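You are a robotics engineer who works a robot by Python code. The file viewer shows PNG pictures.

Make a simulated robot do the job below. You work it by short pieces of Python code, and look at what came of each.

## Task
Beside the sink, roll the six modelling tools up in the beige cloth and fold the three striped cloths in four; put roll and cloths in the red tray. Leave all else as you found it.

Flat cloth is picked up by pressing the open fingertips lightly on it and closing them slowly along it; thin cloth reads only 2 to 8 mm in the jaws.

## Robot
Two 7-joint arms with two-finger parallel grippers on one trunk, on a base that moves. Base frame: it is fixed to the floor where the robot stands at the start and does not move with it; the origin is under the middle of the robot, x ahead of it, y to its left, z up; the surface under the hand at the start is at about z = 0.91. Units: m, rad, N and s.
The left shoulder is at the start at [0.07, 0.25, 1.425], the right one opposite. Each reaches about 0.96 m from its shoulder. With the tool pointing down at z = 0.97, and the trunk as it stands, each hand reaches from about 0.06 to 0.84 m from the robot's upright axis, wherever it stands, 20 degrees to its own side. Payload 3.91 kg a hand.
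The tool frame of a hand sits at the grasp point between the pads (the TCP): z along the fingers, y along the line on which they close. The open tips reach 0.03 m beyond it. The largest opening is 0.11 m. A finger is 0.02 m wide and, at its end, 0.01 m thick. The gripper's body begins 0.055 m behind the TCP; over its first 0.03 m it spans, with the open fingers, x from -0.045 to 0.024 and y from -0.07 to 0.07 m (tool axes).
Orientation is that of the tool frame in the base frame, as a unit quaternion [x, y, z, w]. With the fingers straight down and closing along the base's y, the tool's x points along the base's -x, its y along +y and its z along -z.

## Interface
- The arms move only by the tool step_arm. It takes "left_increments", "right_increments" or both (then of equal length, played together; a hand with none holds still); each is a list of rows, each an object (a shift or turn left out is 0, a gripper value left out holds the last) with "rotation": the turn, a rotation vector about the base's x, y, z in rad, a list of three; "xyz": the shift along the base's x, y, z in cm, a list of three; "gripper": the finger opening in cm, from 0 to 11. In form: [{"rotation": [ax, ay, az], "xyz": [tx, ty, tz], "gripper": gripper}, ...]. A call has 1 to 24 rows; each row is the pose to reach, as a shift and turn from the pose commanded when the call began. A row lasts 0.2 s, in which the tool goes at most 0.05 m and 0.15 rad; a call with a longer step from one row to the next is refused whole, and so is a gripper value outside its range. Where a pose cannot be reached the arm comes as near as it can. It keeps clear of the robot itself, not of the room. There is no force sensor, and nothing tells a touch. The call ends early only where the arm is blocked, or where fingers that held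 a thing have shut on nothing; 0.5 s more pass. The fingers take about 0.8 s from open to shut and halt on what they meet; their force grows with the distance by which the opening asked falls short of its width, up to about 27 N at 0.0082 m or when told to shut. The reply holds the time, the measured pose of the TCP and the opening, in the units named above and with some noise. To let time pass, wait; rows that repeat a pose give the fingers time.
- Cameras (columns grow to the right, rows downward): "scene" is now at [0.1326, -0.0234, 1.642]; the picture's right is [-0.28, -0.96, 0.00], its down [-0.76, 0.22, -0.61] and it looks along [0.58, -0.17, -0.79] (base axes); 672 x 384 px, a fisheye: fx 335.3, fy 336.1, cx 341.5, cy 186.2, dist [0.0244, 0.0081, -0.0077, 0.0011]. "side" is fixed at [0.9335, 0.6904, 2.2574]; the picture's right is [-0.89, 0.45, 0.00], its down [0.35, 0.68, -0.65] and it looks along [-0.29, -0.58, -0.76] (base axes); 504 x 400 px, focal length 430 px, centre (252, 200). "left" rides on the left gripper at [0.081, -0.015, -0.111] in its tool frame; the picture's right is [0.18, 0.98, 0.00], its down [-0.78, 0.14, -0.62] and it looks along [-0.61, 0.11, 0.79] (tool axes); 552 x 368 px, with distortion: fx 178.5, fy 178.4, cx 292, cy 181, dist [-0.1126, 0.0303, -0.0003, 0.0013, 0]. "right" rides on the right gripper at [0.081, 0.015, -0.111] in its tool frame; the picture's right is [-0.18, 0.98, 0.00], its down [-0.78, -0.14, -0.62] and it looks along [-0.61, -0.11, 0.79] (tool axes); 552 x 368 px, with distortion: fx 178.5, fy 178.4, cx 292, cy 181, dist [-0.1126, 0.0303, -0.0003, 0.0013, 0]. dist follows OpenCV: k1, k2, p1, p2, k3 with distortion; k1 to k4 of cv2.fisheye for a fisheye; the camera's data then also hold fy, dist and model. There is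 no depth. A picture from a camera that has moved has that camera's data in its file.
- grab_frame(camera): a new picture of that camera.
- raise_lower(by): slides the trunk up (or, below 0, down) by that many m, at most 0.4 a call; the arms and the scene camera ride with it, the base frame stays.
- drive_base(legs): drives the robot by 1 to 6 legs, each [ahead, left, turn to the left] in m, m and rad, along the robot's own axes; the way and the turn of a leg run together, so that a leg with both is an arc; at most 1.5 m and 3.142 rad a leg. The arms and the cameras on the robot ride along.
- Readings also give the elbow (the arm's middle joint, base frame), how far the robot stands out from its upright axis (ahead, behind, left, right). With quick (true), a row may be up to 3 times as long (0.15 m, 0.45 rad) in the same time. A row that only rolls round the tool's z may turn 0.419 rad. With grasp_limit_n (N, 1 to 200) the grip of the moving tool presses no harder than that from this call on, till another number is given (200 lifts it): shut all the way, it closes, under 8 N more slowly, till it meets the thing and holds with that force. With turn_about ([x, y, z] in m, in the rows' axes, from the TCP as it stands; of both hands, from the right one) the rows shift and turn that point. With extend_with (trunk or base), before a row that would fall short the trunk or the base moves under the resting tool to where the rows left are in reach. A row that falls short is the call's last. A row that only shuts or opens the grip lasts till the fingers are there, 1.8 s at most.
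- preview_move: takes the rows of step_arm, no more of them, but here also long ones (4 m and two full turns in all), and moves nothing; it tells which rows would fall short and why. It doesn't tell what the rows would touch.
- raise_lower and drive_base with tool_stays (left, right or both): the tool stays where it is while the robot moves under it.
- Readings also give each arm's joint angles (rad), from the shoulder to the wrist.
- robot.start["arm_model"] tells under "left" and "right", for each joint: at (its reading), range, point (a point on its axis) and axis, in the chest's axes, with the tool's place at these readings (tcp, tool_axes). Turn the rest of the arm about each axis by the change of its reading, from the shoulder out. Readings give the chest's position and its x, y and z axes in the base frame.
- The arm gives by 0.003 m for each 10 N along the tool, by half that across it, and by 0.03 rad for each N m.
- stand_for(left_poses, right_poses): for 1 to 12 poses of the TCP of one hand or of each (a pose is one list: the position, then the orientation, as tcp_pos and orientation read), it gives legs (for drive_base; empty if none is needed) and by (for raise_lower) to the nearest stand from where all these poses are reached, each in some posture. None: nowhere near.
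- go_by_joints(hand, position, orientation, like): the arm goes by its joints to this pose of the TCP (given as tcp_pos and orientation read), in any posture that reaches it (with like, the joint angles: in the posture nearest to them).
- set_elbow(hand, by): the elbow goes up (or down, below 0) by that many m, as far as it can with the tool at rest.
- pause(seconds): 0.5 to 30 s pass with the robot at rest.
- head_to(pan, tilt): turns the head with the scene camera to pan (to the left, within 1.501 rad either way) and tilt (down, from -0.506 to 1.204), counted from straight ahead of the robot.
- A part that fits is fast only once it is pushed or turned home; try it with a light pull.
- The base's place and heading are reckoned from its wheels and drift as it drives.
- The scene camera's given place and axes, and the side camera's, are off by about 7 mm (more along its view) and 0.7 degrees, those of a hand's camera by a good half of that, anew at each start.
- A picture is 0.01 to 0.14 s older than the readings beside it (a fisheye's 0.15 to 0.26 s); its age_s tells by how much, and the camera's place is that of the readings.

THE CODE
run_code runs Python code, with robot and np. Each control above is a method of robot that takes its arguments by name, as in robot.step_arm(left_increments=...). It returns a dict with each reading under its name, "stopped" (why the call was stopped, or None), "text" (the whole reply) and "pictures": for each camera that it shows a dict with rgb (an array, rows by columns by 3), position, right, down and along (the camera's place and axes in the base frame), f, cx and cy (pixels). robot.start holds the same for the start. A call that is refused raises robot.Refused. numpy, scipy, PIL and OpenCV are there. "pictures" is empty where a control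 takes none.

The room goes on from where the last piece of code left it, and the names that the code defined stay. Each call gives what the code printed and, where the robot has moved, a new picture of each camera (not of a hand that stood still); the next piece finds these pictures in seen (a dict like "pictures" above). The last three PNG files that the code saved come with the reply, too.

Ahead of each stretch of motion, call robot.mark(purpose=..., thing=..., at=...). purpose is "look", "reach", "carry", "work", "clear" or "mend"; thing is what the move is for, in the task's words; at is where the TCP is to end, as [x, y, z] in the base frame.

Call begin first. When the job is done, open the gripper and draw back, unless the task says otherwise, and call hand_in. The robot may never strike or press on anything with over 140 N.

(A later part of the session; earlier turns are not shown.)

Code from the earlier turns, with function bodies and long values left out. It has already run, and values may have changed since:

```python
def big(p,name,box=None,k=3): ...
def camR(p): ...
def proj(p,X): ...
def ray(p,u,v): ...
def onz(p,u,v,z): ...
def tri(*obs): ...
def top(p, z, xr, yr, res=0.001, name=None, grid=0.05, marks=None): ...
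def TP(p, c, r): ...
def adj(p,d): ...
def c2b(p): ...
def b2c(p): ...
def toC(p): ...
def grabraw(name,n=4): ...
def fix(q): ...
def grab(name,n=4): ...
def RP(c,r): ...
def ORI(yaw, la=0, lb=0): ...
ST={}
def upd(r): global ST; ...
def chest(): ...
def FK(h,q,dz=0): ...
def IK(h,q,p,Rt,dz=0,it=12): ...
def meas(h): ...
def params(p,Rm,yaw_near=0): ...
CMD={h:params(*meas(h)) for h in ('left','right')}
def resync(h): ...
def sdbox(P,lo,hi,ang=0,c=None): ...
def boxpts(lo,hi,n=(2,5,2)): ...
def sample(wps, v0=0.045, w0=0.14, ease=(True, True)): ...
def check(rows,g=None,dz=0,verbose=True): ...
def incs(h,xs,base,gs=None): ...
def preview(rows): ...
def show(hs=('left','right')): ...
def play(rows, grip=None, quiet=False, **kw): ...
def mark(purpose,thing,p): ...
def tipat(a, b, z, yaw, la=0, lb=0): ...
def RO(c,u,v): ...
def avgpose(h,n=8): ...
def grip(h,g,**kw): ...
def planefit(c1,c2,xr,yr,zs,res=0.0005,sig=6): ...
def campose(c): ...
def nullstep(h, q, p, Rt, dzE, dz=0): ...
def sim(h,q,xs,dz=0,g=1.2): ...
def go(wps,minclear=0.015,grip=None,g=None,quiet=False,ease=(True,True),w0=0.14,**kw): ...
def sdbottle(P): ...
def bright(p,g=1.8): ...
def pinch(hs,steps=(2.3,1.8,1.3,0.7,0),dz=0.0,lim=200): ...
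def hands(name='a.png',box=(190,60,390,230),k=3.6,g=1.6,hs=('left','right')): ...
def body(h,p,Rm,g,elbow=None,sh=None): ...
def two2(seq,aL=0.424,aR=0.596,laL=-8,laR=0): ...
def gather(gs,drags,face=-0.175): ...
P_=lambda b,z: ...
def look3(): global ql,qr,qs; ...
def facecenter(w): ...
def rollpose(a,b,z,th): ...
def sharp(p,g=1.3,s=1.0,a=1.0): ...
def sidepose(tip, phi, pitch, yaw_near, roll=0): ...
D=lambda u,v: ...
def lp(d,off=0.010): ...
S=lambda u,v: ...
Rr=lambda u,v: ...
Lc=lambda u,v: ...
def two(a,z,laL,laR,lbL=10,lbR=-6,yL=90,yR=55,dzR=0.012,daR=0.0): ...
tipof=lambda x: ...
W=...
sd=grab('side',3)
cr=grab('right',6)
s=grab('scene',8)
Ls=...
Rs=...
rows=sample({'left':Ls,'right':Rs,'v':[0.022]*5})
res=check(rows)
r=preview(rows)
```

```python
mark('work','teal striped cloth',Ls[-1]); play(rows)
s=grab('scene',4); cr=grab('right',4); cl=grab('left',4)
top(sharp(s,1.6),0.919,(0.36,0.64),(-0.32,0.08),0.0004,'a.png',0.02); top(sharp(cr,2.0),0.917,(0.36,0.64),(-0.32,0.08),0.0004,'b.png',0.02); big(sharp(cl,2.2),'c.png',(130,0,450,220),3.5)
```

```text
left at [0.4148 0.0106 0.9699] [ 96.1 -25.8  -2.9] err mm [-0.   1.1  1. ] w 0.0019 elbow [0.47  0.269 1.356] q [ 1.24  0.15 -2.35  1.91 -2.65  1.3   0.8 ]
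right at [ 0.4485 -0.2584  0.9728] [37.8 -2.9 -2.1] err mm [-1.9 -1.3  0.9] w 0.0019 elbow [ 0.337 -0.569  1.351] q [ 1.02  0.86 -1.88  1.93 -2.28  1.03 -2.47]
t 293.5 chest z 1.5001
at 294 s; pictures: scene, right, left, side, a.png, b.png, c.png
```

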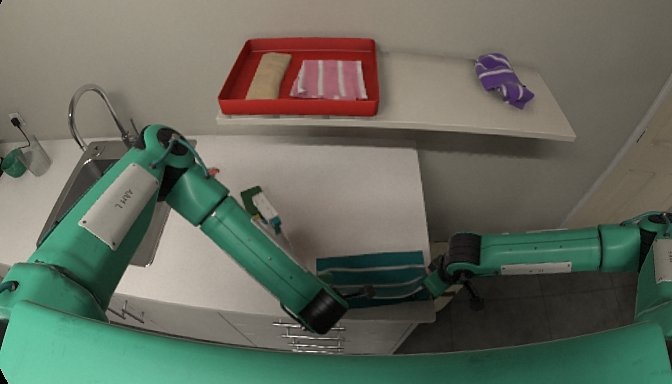

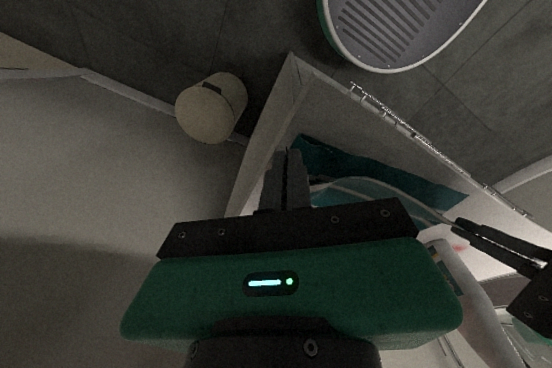

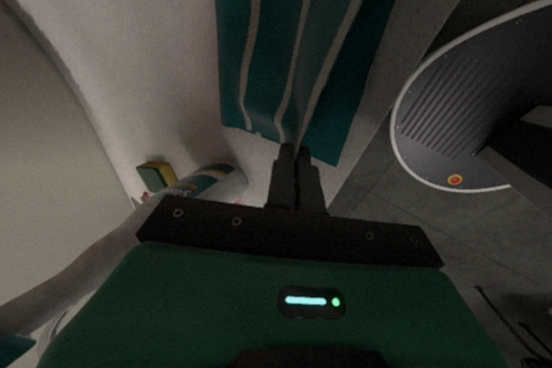

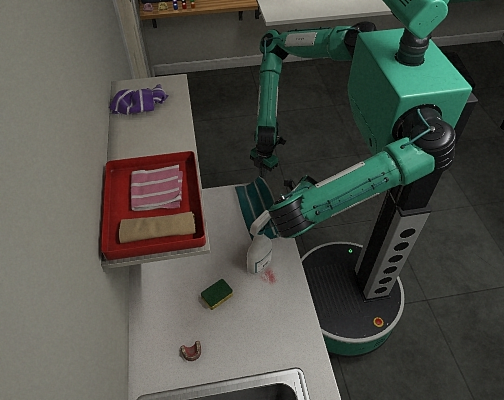

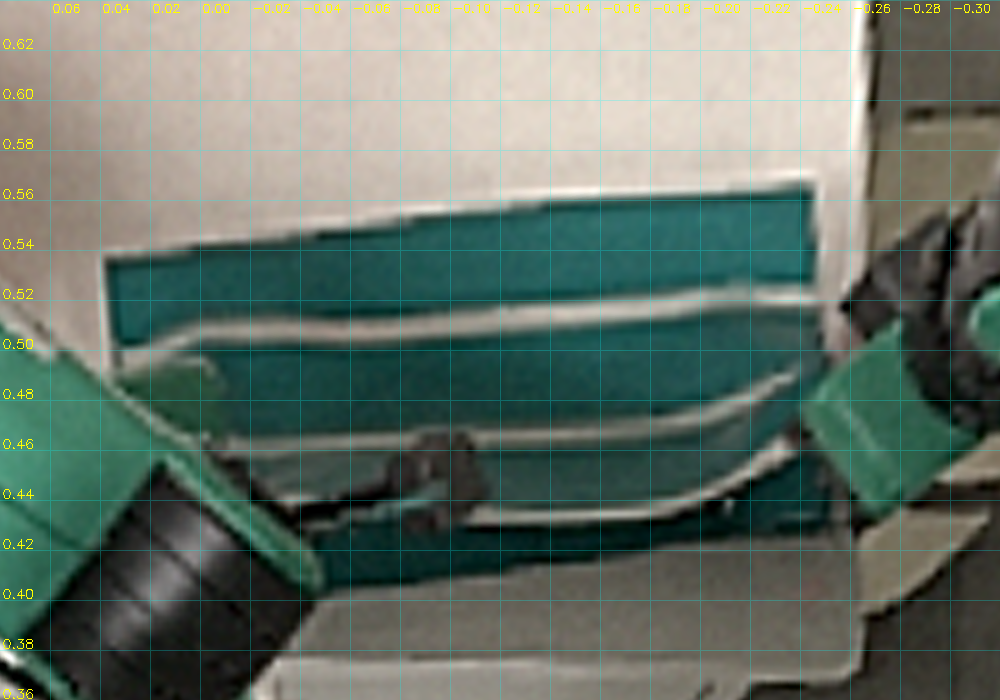

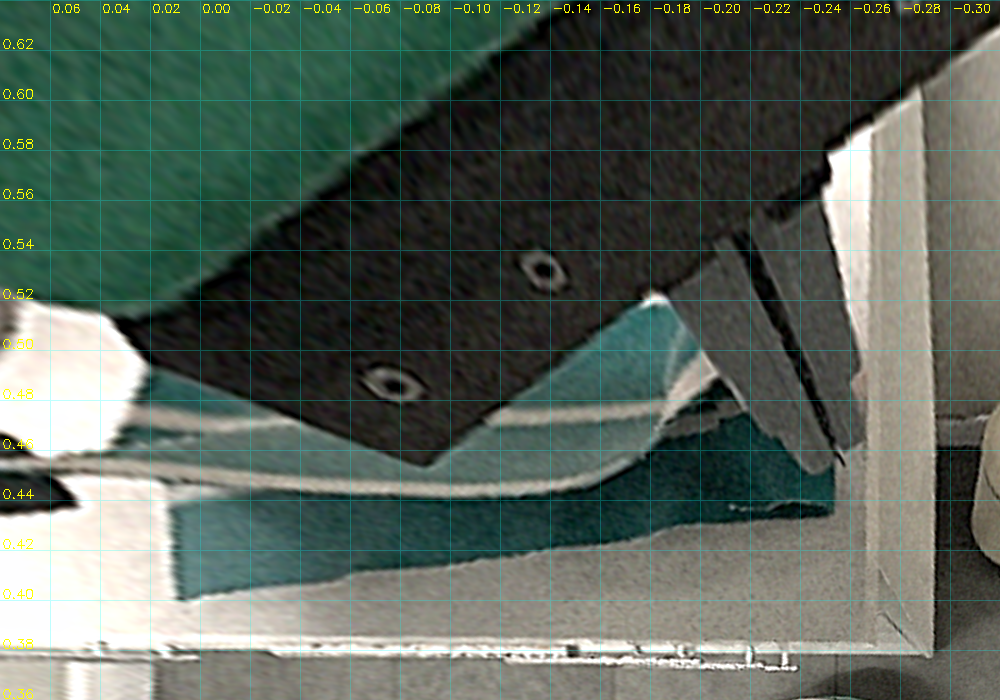

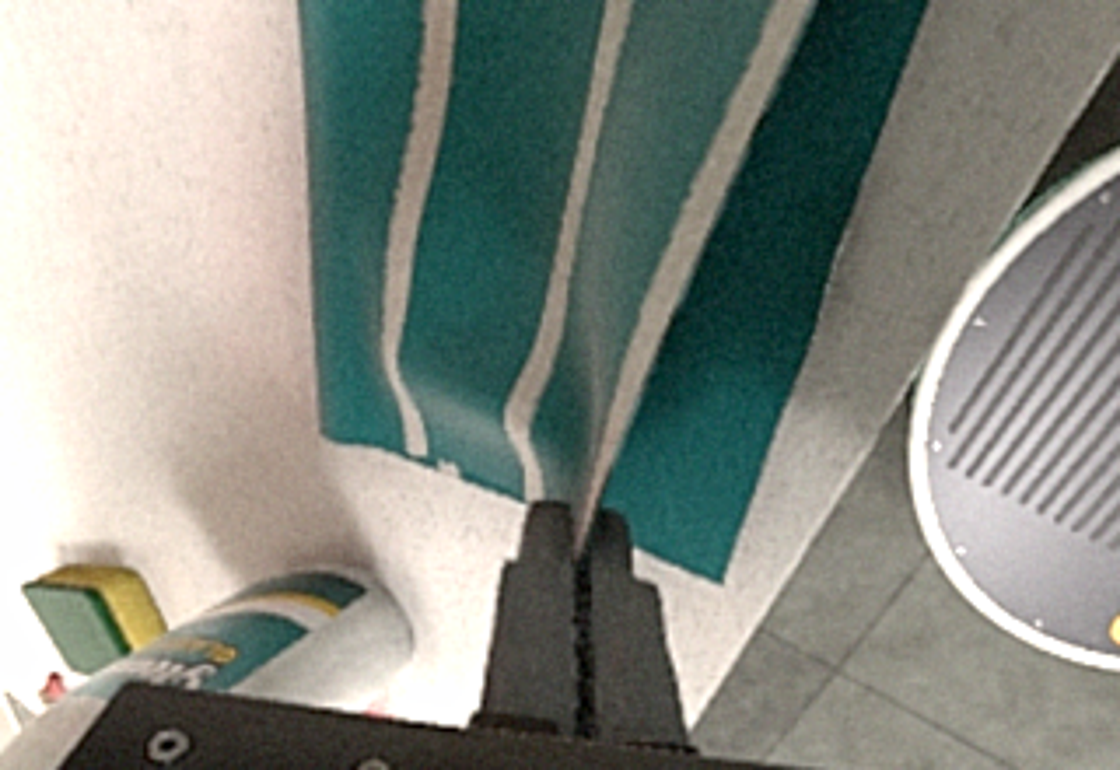

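```python
L1=tipat(0.422,0.011,0.934,96,-27,-2); R1=tipat(0.446,-0.257,0.931,38,-3,-1)
L2=tipat(0.412,0.011,0.943,96,-26,-2); R2=tipat(0.436,-0.262,0.938,38,-3,-1)
L3=tipat(0.40,0.011,0.97,96,-24,-2); R3=tipat(0.43,-0.266,0.965,36,-3,-1)
rows={'left':np.array([L1,L1+[-0.002,0,0.002,0,0,0],L1+[-0.004,0,0.004,0,0,0],L2,L3]),'right':np.array([R1,R1+[-0.001,0,0.001,0,0,0],R1+[-0.002,0,0.002,0,0,0],R2,R3]),'k':np.zeros(5)}
check(rows,g=5)
mark('clear','teal striped cloth',L3); play(rows,grip={'left':{1:5.0},'right':{1:5.0}})
s=grab('scene',4); cr=grab('right',4); cl=grab('left',4)
top(sharp(s,1.6),0.919,(0.36,0.64),(-0.32,0.08),0.0004,'a.png',0.02); big(sharp(cr,2.2),'b.png',(200,60,500,230),4); big(sharp(cl,2.2),'c.png',(130,0,450,220),3.5)
```

```text
left rows 5 ik err 0.0001 lim 0.17 q [ 1.26  0.17 -2.33  2.01 -2.62  1.34  0.82] elbow [0.473 0.274 1.365]
right rows 5 ik err 0.0002 lim 0.50 q [ 1.03  0.91 -1.88  2.01 -2.3   1.08 -2.41] elbow [ 0.326 -0.582  1.361]
{}
left at [0.388  0.0108 0.998 ] [ 96.2 -23.9  -2.2] err mm [0.2 0.8 0.6] w 0.0502 elbow [0.472 0.276 1.363] q [ 1.25  0.17 -2.32  2.02 -2.62  1.35  0.82]
right at [ 0.4265 -0.2684  0.9959] [35.8 -2.9 -1.3] err mm [-1.9 -1.8  0.9] w 0.0502 elbow [ 0.322 -0.585  1.362] q [ 1.03  0.92 -1.88  2.03 -2.31  1.08 -2.4 ]
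t 295.2 chest z 1.5001
at 295 s; pictures: scene, right, left, side, a.png, b.png, c.png
```

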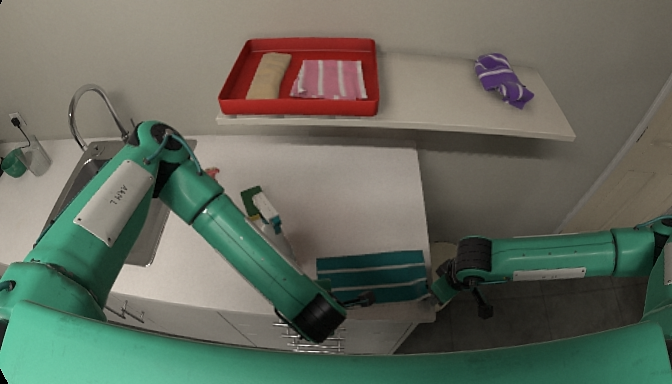

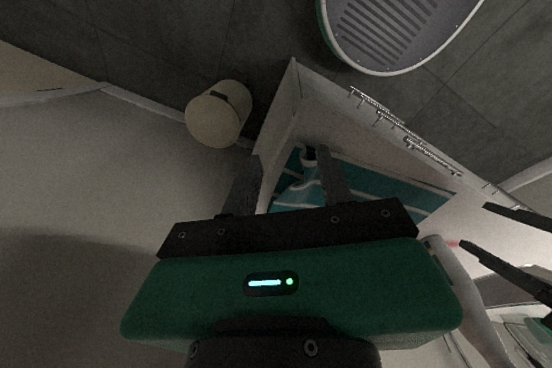

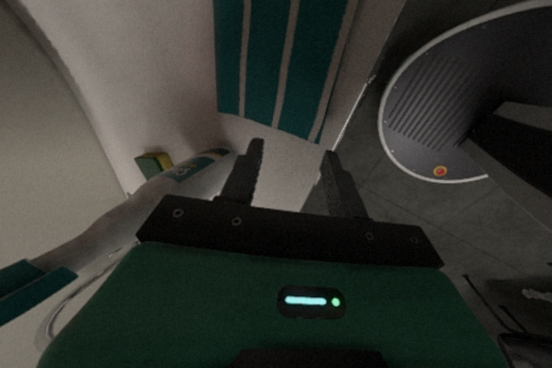

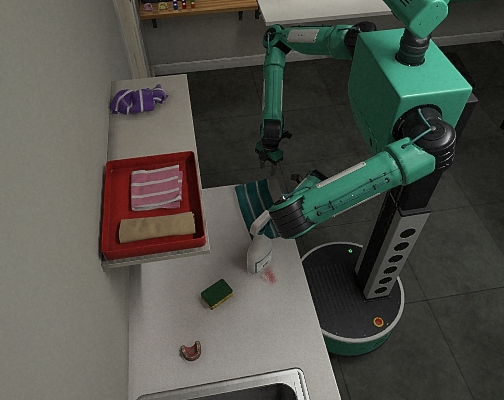

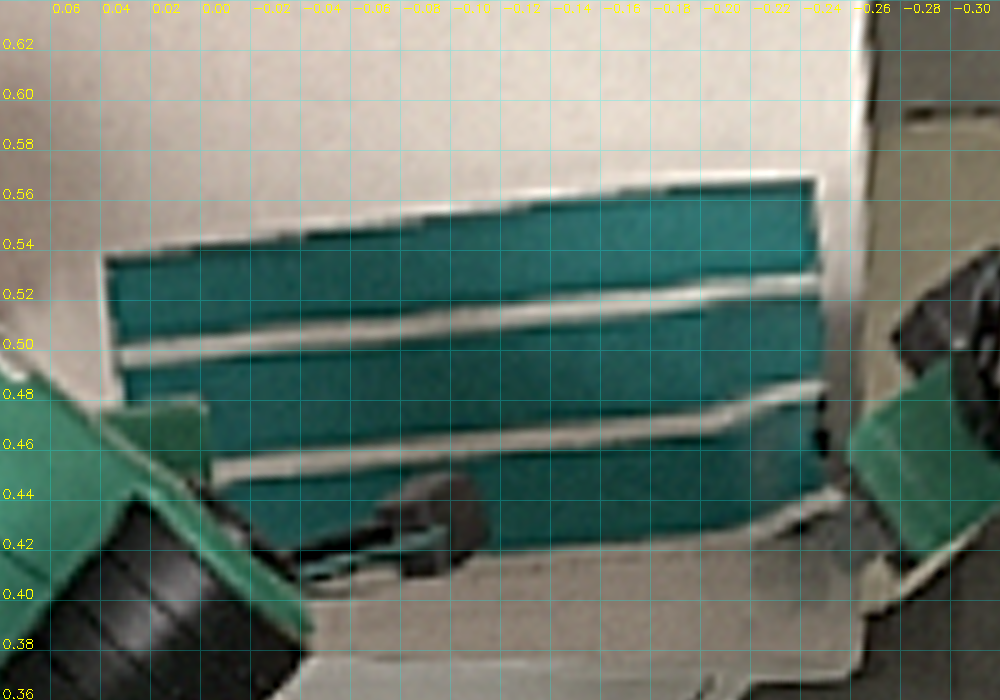

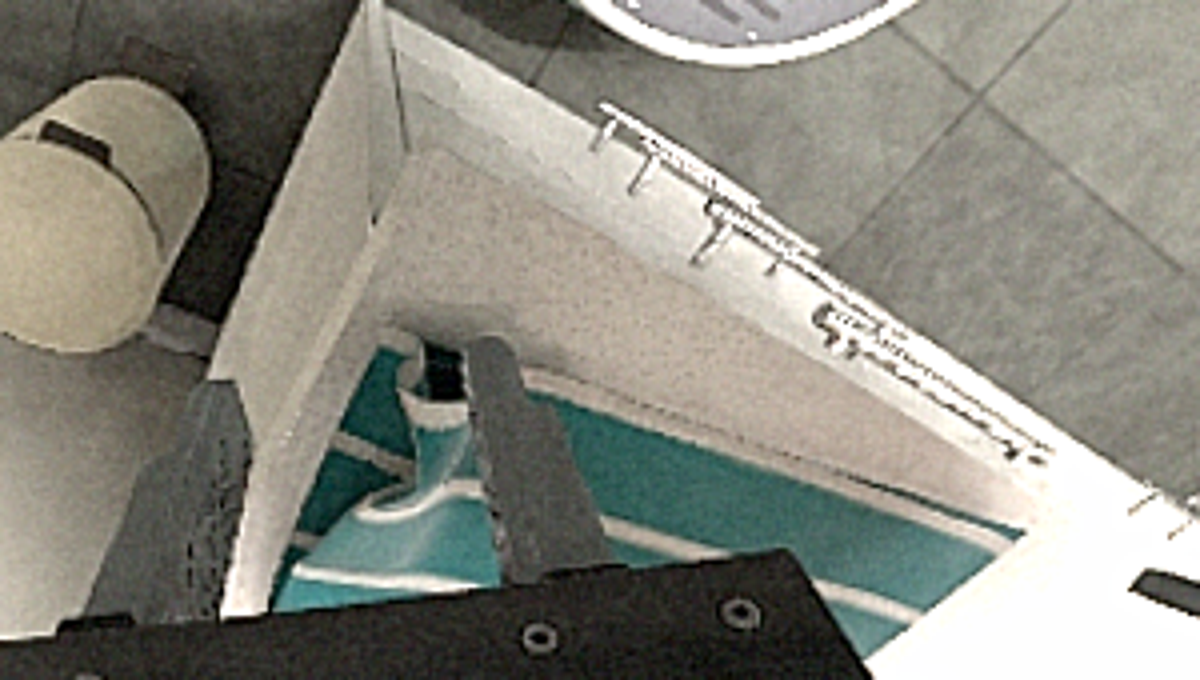

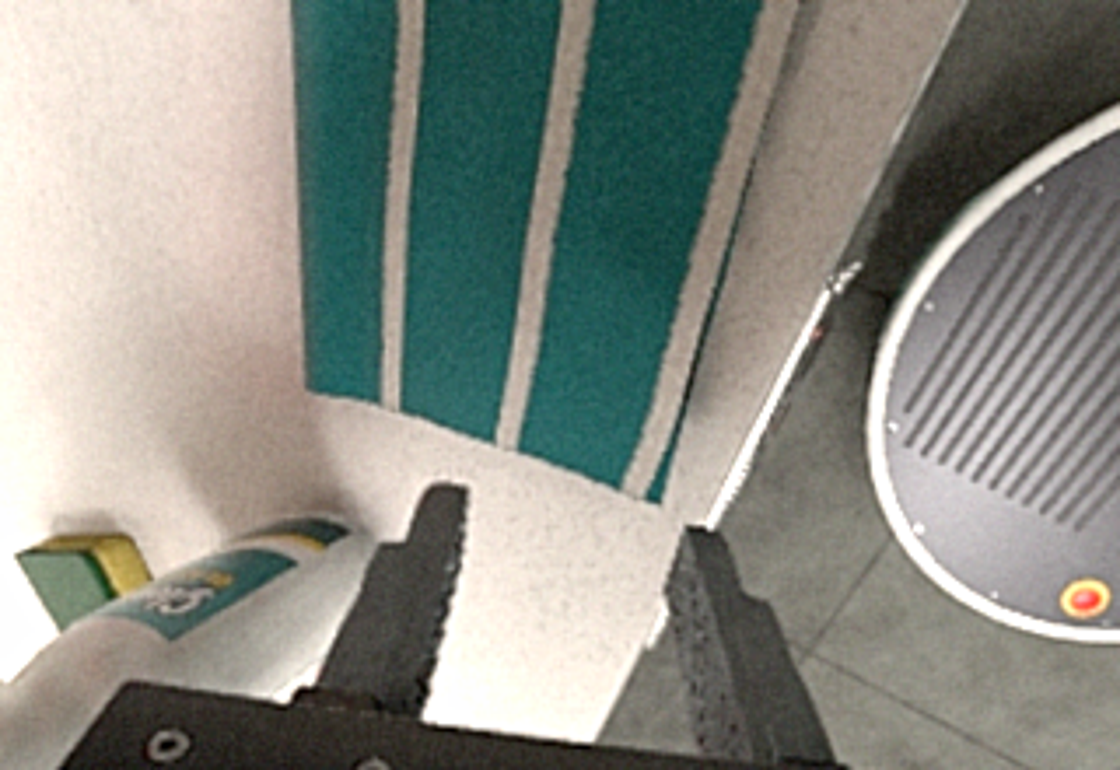

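```python
Lp=np.array([0.395,0.085,1.06,100,-17,8]); Rc=tipat(0.481,-0.121,0.94,6.5,0,0)
wp={'left':[[0.39,0.045,1.035,98,-21,3],Lp],'right':[[0.45,-0.20,1.005,20,-1,-1],Rc]}
rows=sample(wp); res=check(rows,g=5.2); print(res['arms']); r=preview(rows)
assert 'every row' in r['text'] and res[('left','bottle')][0]>0.02 and res['arms'][0]>0.03
mark('reach','teal striped cloth',Rc); play(rows)
s=grab('scene',6); top(sharp(s,1.6),0.919,(0.36,0.64),(-0.32,0.08),0.0004,'a.png',0.02)
cr=grab('right'); top(sharp(cr,2.0),0.917,(0.36,0.64),(-0.32,0.08),0.0004,'b.png',0.02);
```

```text
left rows 6 ik err 0.0000 lim 0.21 q [ 1.42  0.52 -2.34  2.25 -2.65  1.07  0.76] elbow [0.448 0.407 1.435]
right rows 6 ik err 0.0000 lim 0.50 q [ 0.96  0.51 -1.72  1.72 -2.2   1.24 -1.89] elbow [ 0.395 -0.457  1.291]
{('left', 'bottle'): (0.039, 'body', 5)}
(0.089, 'cam', 'body', 3)
every row is in reach
left at [0.395  0.0863 1.061 ] [100.3 -16.9   8.1] err mm [0.  1.3 1. ] w 0.0502 elbow [0.419 0.44  1.396] q [ 1.29  0.61 -2.18  2.26 -2.65  1.16  0.62]
right at [ 0.4795 -0.1225  0.9712] [ 6.2 -0.1 -0.1] err mm [-1.5 -1.5  1.2] w 0.0502 elbow [ 0.395 -0.46   1.294] q [ 0.96  0.52 -1.74  1.74 -2.21  1.24 -1.86]
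t 297.7 chest z 1.4998
at 298 s; pictures: scene, right, left, side, a.png, b.png
```

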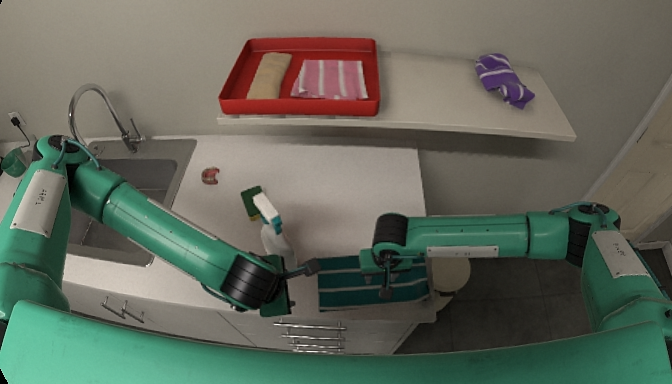

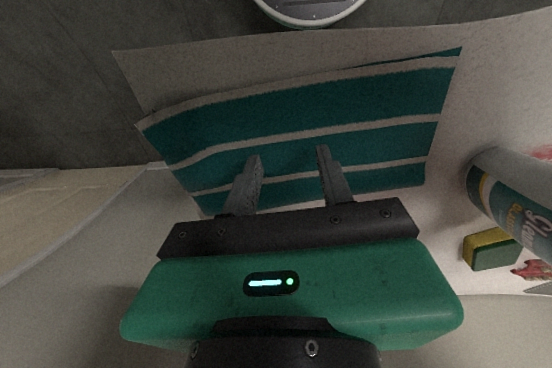

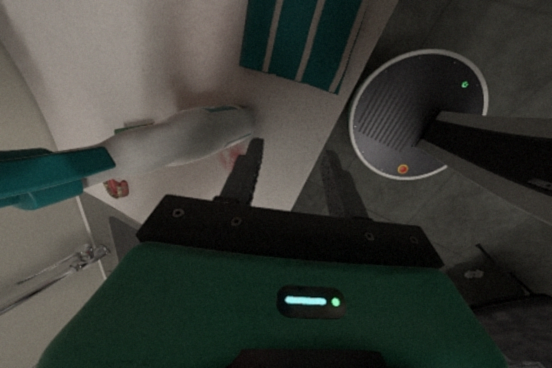

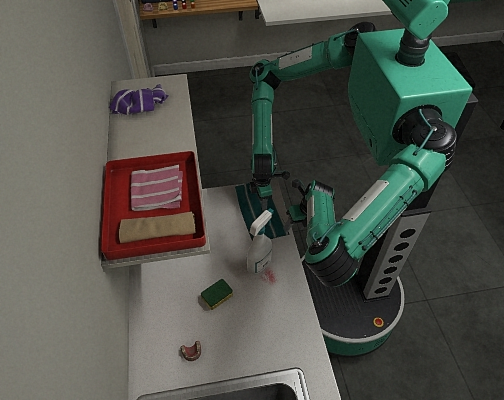

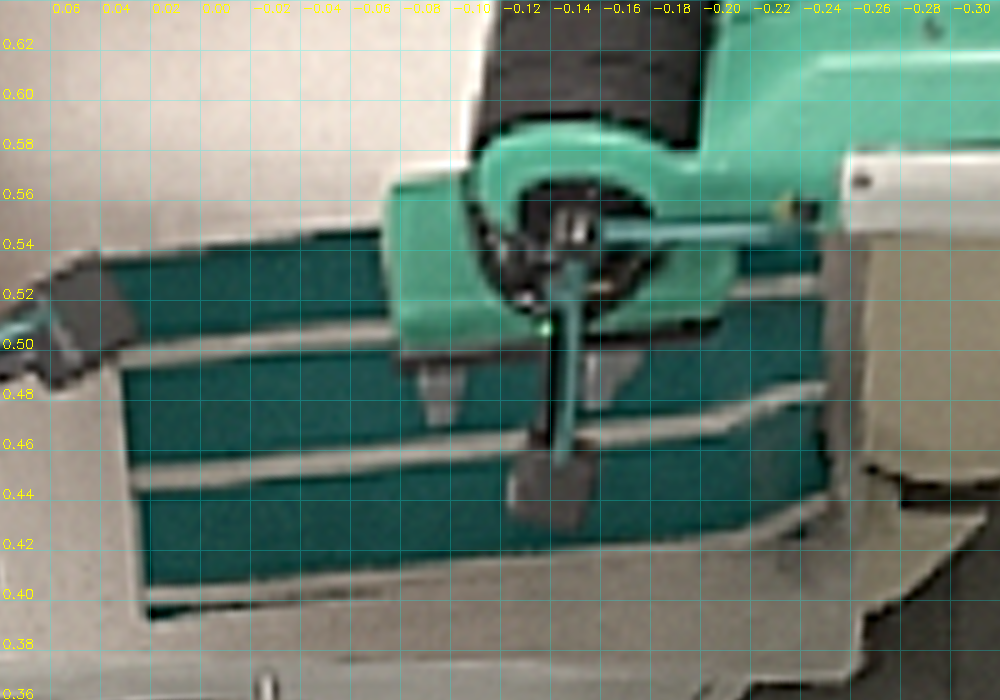

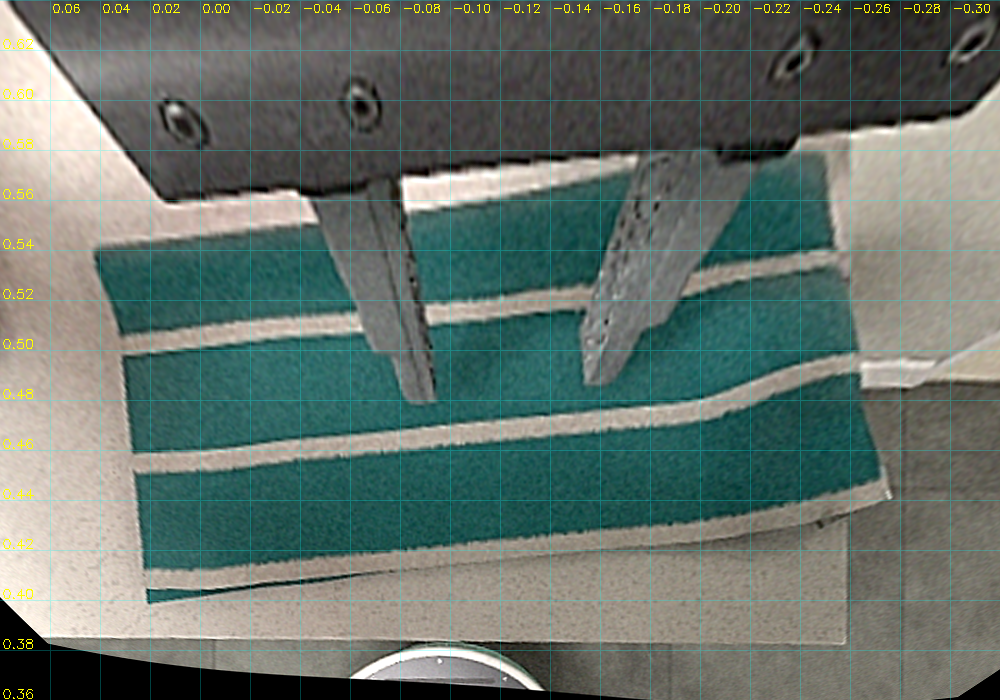

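```python
R1=np.array([0.4825,-0.1205,0.938,6.6,0,0]); mark('reach','teal striped cloth',R1)
go({'right':[R1],'v':[0.018]})
ez=params(*meas('right'),0)[2]-R1[2]; print(ez); assert ez>0.003
mark('work','teal striped cloth',R1)
def pinch2(h,steps,dz):
    n=len(steps); rows={h:np.array([CMD[h]+[0,0,dz*(i+1)/n,0,0,0] for i in range(n)]),'k':np.zeros(n)}
    return play(rows,grip={h:dict(enumerate(steps))})
pinch2('right',(4.2,3.3,2.4,1.5,0),0.0015)
hands('a.png',box=(100,0,520,230),k=3,g=2.2,hs=('right',)); cl=grab('left'); big(bright(cl,2.2),'b.png',(200,0,420,130),5)
```

```text
right rows 3 ik err 0.0002 lim 0.64 q [ 0.93  0.48 -1.75  1.64 -2.22  1.18 -1.91] elbow [ 0.393 -0.446  1.28 ]
{}
right at [ 0.4805 -0.1221  0.9433] [ 6.2 -0.2 -0. ] err mm [-2.  -1.6  5.3] w 0.0502 elbow [ 0.392 -0.451  1.283] q [ 0.93  0.5  -1.75  1.67 -2.23  1.19 -1.88]
t 298.7 chest z 1.5
0.005300000000000082
right at [ 0.4809 -0.1209  0.9432] [ 6.3 -0.2 -0.3] err mm [-1.6 -0.4  3.7] w 0.0055 elbow [ 0.392 -0.451  1.282] q [ 0.93  0.5  -1.75  1.67 -2.23  1.19 -1.88]
t 305.5 chest z 1.4999
at 306 s; pictures: scene, right, side, a.png, b.png
```

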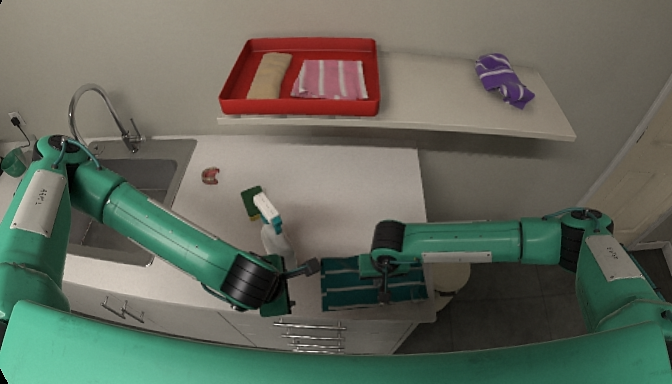

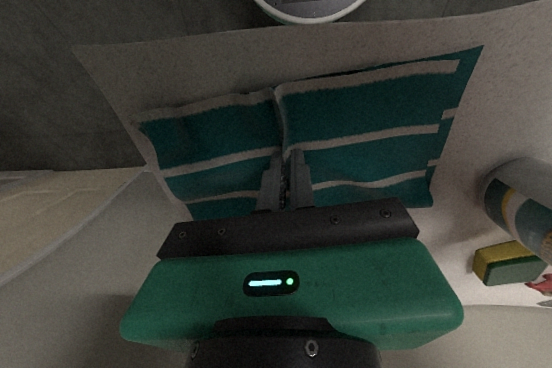

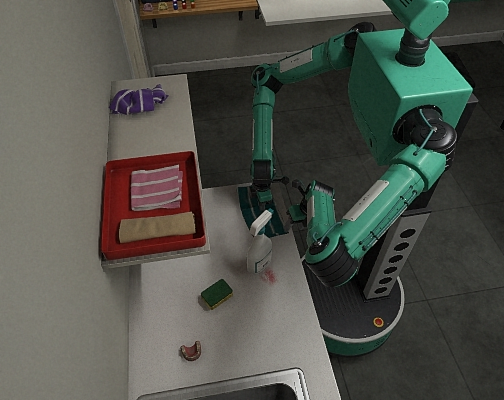

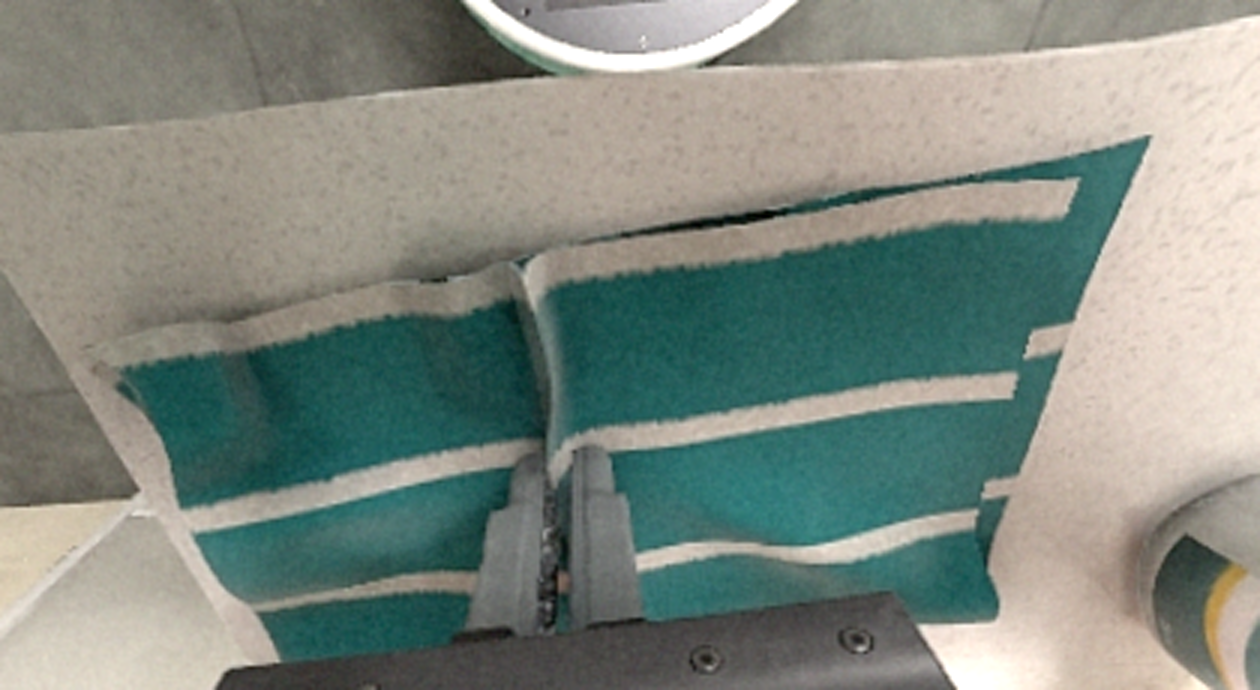

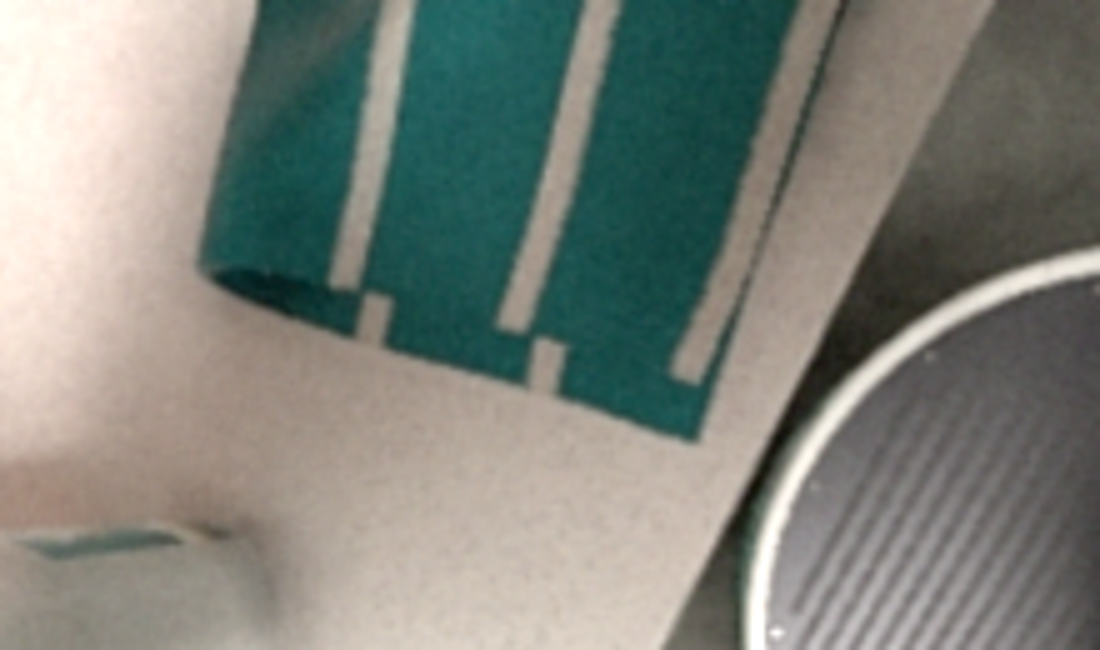

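```python
s=grab('scene',8); top(sharp(s,1.8),0.917,(0.36,0.64),(-0.32,0.08),0.0004,'a.png',0.02)
cr=grab('right',8); top(sharp(cr,2.4),0.915,(0.36,0.64),(-0.32,0.08),0.0004,'b.png',0.02); big(sharp(cr,3.0),'c.png',(225,65,335,175),9)
```

```text
at 306 s; pictures: a.png, b.png, c.png
```

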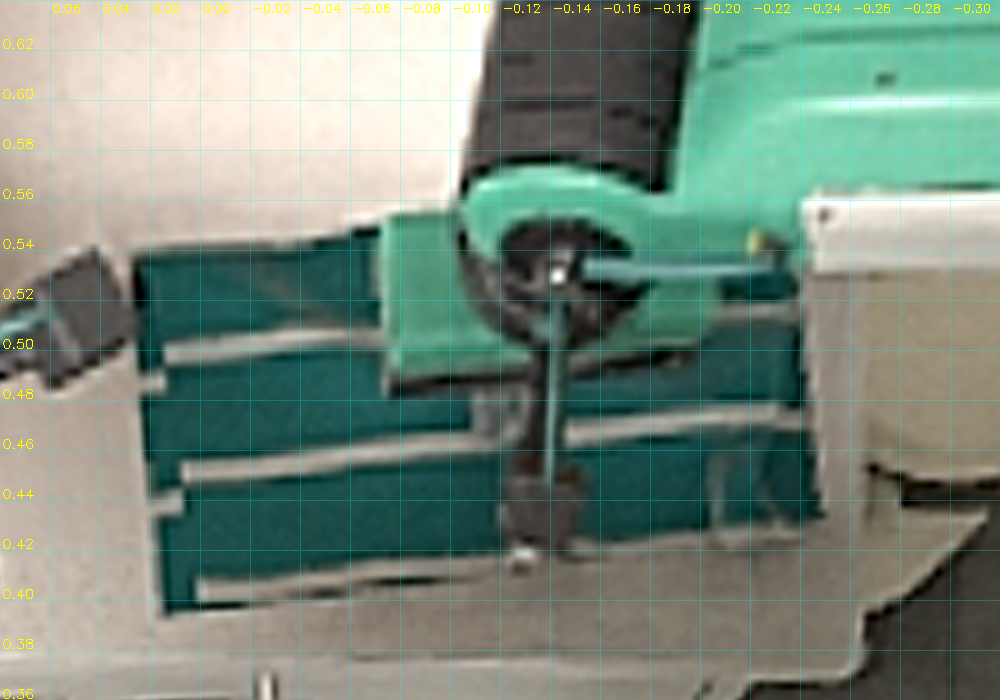

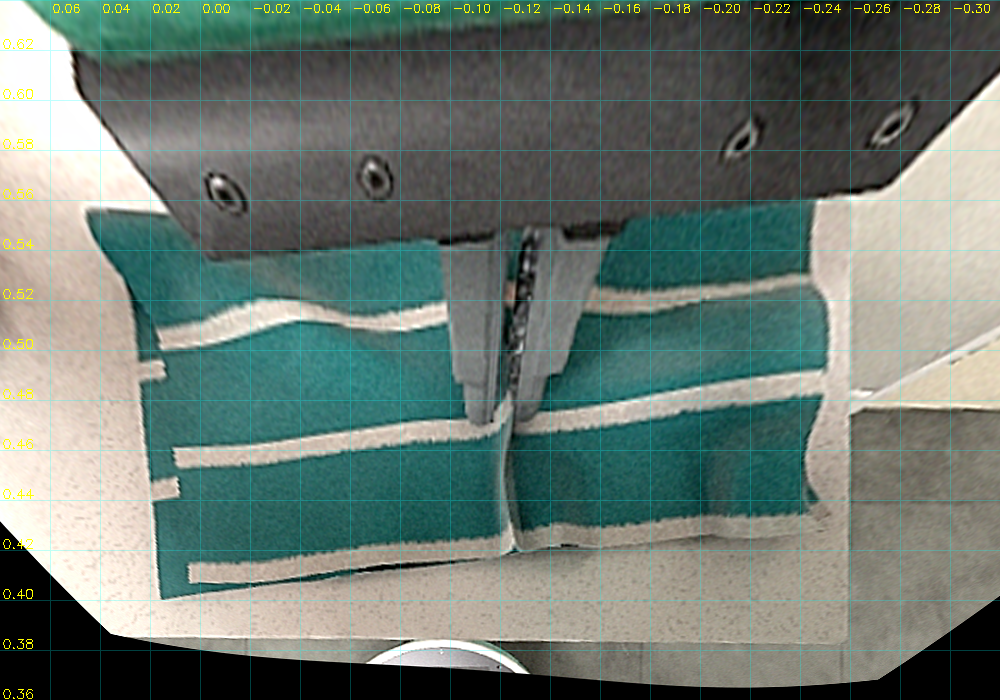

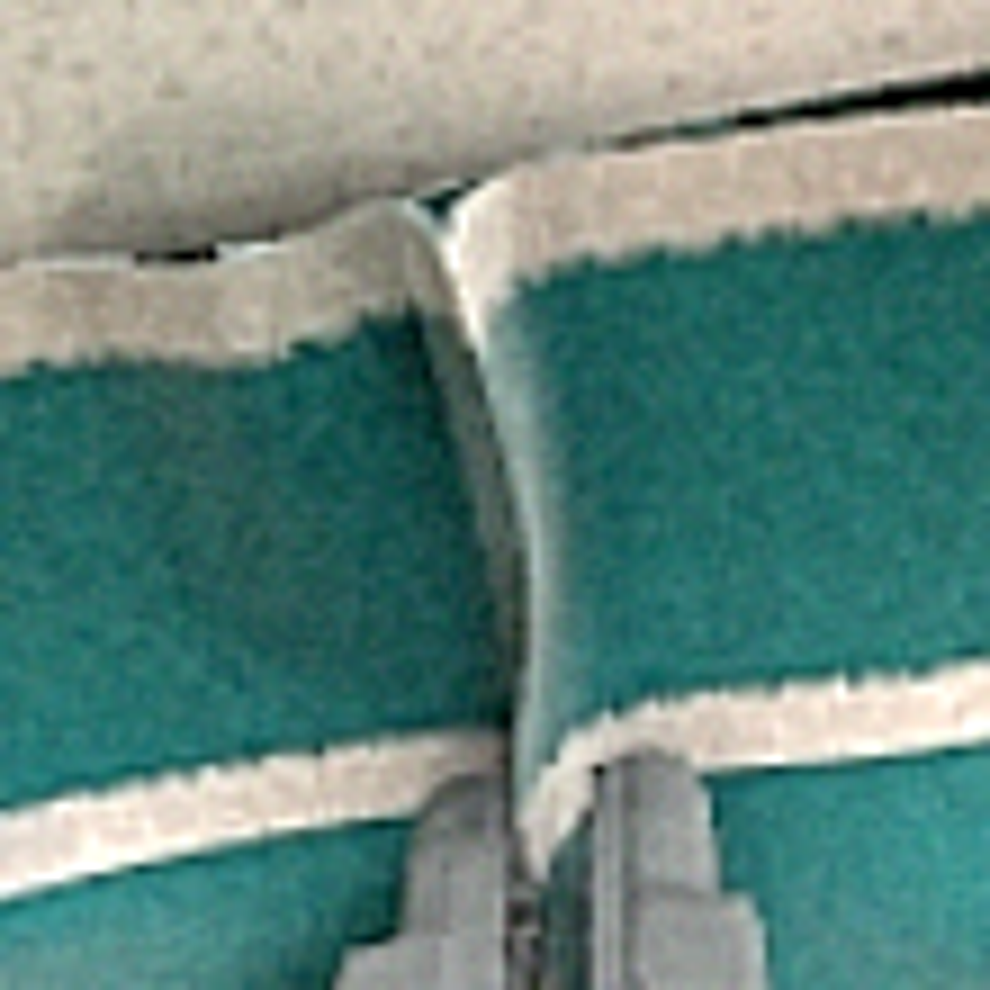

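```python
c=CMD['right'].copy()
Lp=np.array([0.405,0.27,1.085,104,-10,16])
Rg=tipat(0.463,0.001,0.94,-173.5,-7,0)
rows0={'right':np.array([c+[0,0,0.007,0,0,0],c+[0,0,0.010,0,0,0],c+[0,0,0.03,0,0,0]]),'k':np.zeros(3)}
save=dict(CMD); CMD['right']=rows0['right'][-1]
wp={'left':[[0.385,0.16,1.065,101,-15,11],[0.395,0.24,1.08,103,-12,14],Lp],'right':[[0.478,-0.105,1.005,-50,-2,0],[0.468,-0.045,1.005,-135,-5,0],Rg]}
rows=sample(wp,w0=0.145); res=check(rows,g=3); print(res['arms'],len(rows['k']))
CMD.update(save)
G=tipat(0.463,0.001,0.908,-173.5,-7,0); print(sim('right',np.array(ST['right_joint angles']),list(rows['right'])+[G]*2,g=3))
```

```text
left rows 23 ik err 0.0001 lim 0.17 q [ 1.58  1.22 -2.39  2.24 -2.25  0.64 -0.05] elbow [0.249 0.593 1.486]
right rows 23 ik err 0.0001 lim 0.14 q [ 0.49  0.21 -1.22  1.64 -2.72  1.58  1.09] elbow [ 0.295 -0.342  1.155]
{('left', 'bottle'): (0.038, 'body', 1), ('right', 'bottle'): (0.029, 'body', 22)}
(0.095, 'cam', 'wrist', 0) 23
(array([ 0.4853301 ,  0.20259873, -1.25248998,  1.56701023, -2.73251049,
        1.49957503,  1.09136658]), array([ 0.293, -0.34 ,  1.154]), {'bottle': (np.float64(0.029), 'body', 22), 'shelf': (np.float64(0.162), 'cam', 18)}, np.float64(0.0))
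at 306 s; pictures: none, as the robot has not moved
```

```python
c=CMD['right'].copy(); l=CMD['left'].copy()
Lg=tipat(0.463,0.001,0.937,6.5,-17,0)
wp={'left':[l+[0,0,0,-5,0,0],l+[-0.003,-0.002,0,-18,0,-1],[0.39,0.06,1.045,55,-18,5],[0.42,0.02,1.01,22,-18,2],Lg],
    'right':[c+[0,0,0.010,0,0,0],c+[0,-0.002,0.04,0,0,0],[0.485,-0.18,1.02,0,0,-2],[0.495,-0.25,1.06,-8,0,-5],[0.50,-0.29,1.08,-12,0,-6]]}
rows=sample(wp,w0=0.145); res=check(rows,g=3); print(res['arms'],len(rows['k'])); r=preview(rows); print(rows['right'][:4].round(3))
G=tipat(0.463,0.001,0.908,6.5,-17,0); print(sim('left',np.array(ST['left_joint angles']),list(rows['left'])+[G]*2,g=3))
```

```text
left rows 13 ik err 0.0000 lim 0.12 q [ 1.4   0.07 -2.45  1.79 -2.4   0.94 -0.8 ] elbow [0.491 0.239 1.416]
right rows 13 ik err 0.0002 lim 0.55 q [ 1.07  1.   -1.6   1.96 -1.95  1.18 -1.91] elbow [ 0.307 -0.603  1.388]
{('left', 'bottle'): (0.025, 'body', 12)}
(0.096, 'cam', 'wrist', 1) 13
every row is in reach
[[ 0.482 -0.12   0.948  6.6    0.     0.   ]
 [ 0.482 -0.121  0.965  6.6    0.     0.   ]
 [ 0.483 -0.123  0.982  6.562  0.    -0.011]
 [ 0.483 -0.135  0.995  5.298  0.    -0.378]]
(array([ 1.33118606,  0.06688556, -2.45391134,  1.7215125 , -2.43394183,
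        0.92458512, -0.8132263 ]), array([0.484, 0.238, 1.39 ]), {'bottle': (np.float64(0.021), 'fore', 13), 'shelf': (np.float64(0.182), 'elb', 14)}, np.float64(0.0))
at 306 s; pictures: scene, side
```

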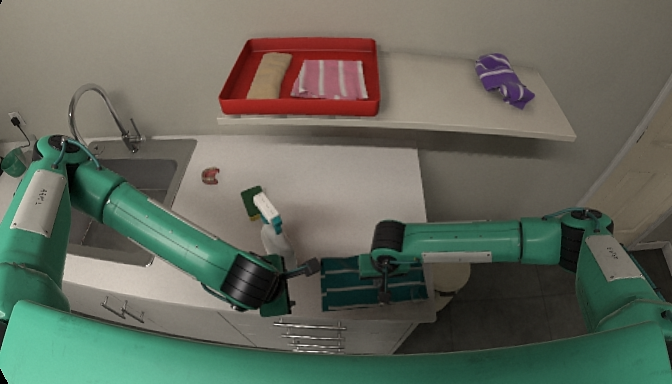

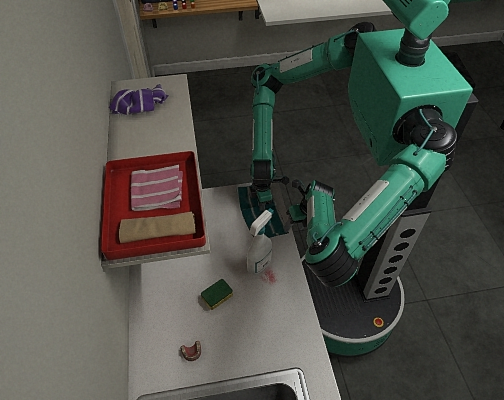

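```python
mark('clear','teal striped cloth',c+[0,0,0.009,0,0,0])
play({'right':np.array([c+[0,0,0.007,0,0,0],c+[0,0,0.009,0,0,0]]),'k':np.zeros(2)},grip={'right':{1:2.2}},quiet=True)
wp['right'][0]=c+[0,0,0.02,0,0,0]; wp['right'][1]=c+[0,-0.002,0.045,0,0,0]
Lg=tipat(0.463,0.001,0.937,6.5,-19,0); wp['left'][-1]=Lg
mark('mend','teal striped cloth',Lg); go(wp,w0=0.145,grip={'left':{3:3.0}},g=3,minclear=0.018)
cl=grab('left',6); top(sharp(cl,2.4),0.914,(0.38,0.56),(-0.08,0.08),0.0002,'b.png',0.01)
s=grab('scene',6); top(sharp(s,1.8),0.917,(0.36,0.64),(-0.32,0.08),0.0004,'a.png',0.02);
```

```text
left rows 13 ik err 0.0000 lim 0.12 q [ 1.39  0.07 -2.45  1.8  -2.45  0.98 -0.76] elbow [0.49  0.238 1.412]
right rows 13 ik err 0.0002 lim 0.55 q [ 1.07  1.   -1.6   1.97 -1.95  1.18 -1.91] elbow [ 0.308 -0.604  1.388]
{('left', 'bottle'): (0.027, 'body', 12)}
left at [0.4534 0.0013 0.9662] [  6.7 -18.8  -0.1] err mm [0.2 0.3 0.8] w 0.03 elbow [0.473 0.287 1.369] q [ 1.27  0.2  -2.28  1.82 -2.5   1.1  -0.93]
right at [ 0.4976 -0.2921  1.0817] [-12.1  -0.1  -6.1] err mm [-2.4 -2.1  1.7] w 0.0223 elbow [ 0.305 -0.608  1.389] q [ 1.07  1.01 -1.6   2.   -1.96  1.18 -1.89]
t 309.6 chest z 1.499
at 310 s; pictures: scene, right, left, side, b.png, a.png
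```

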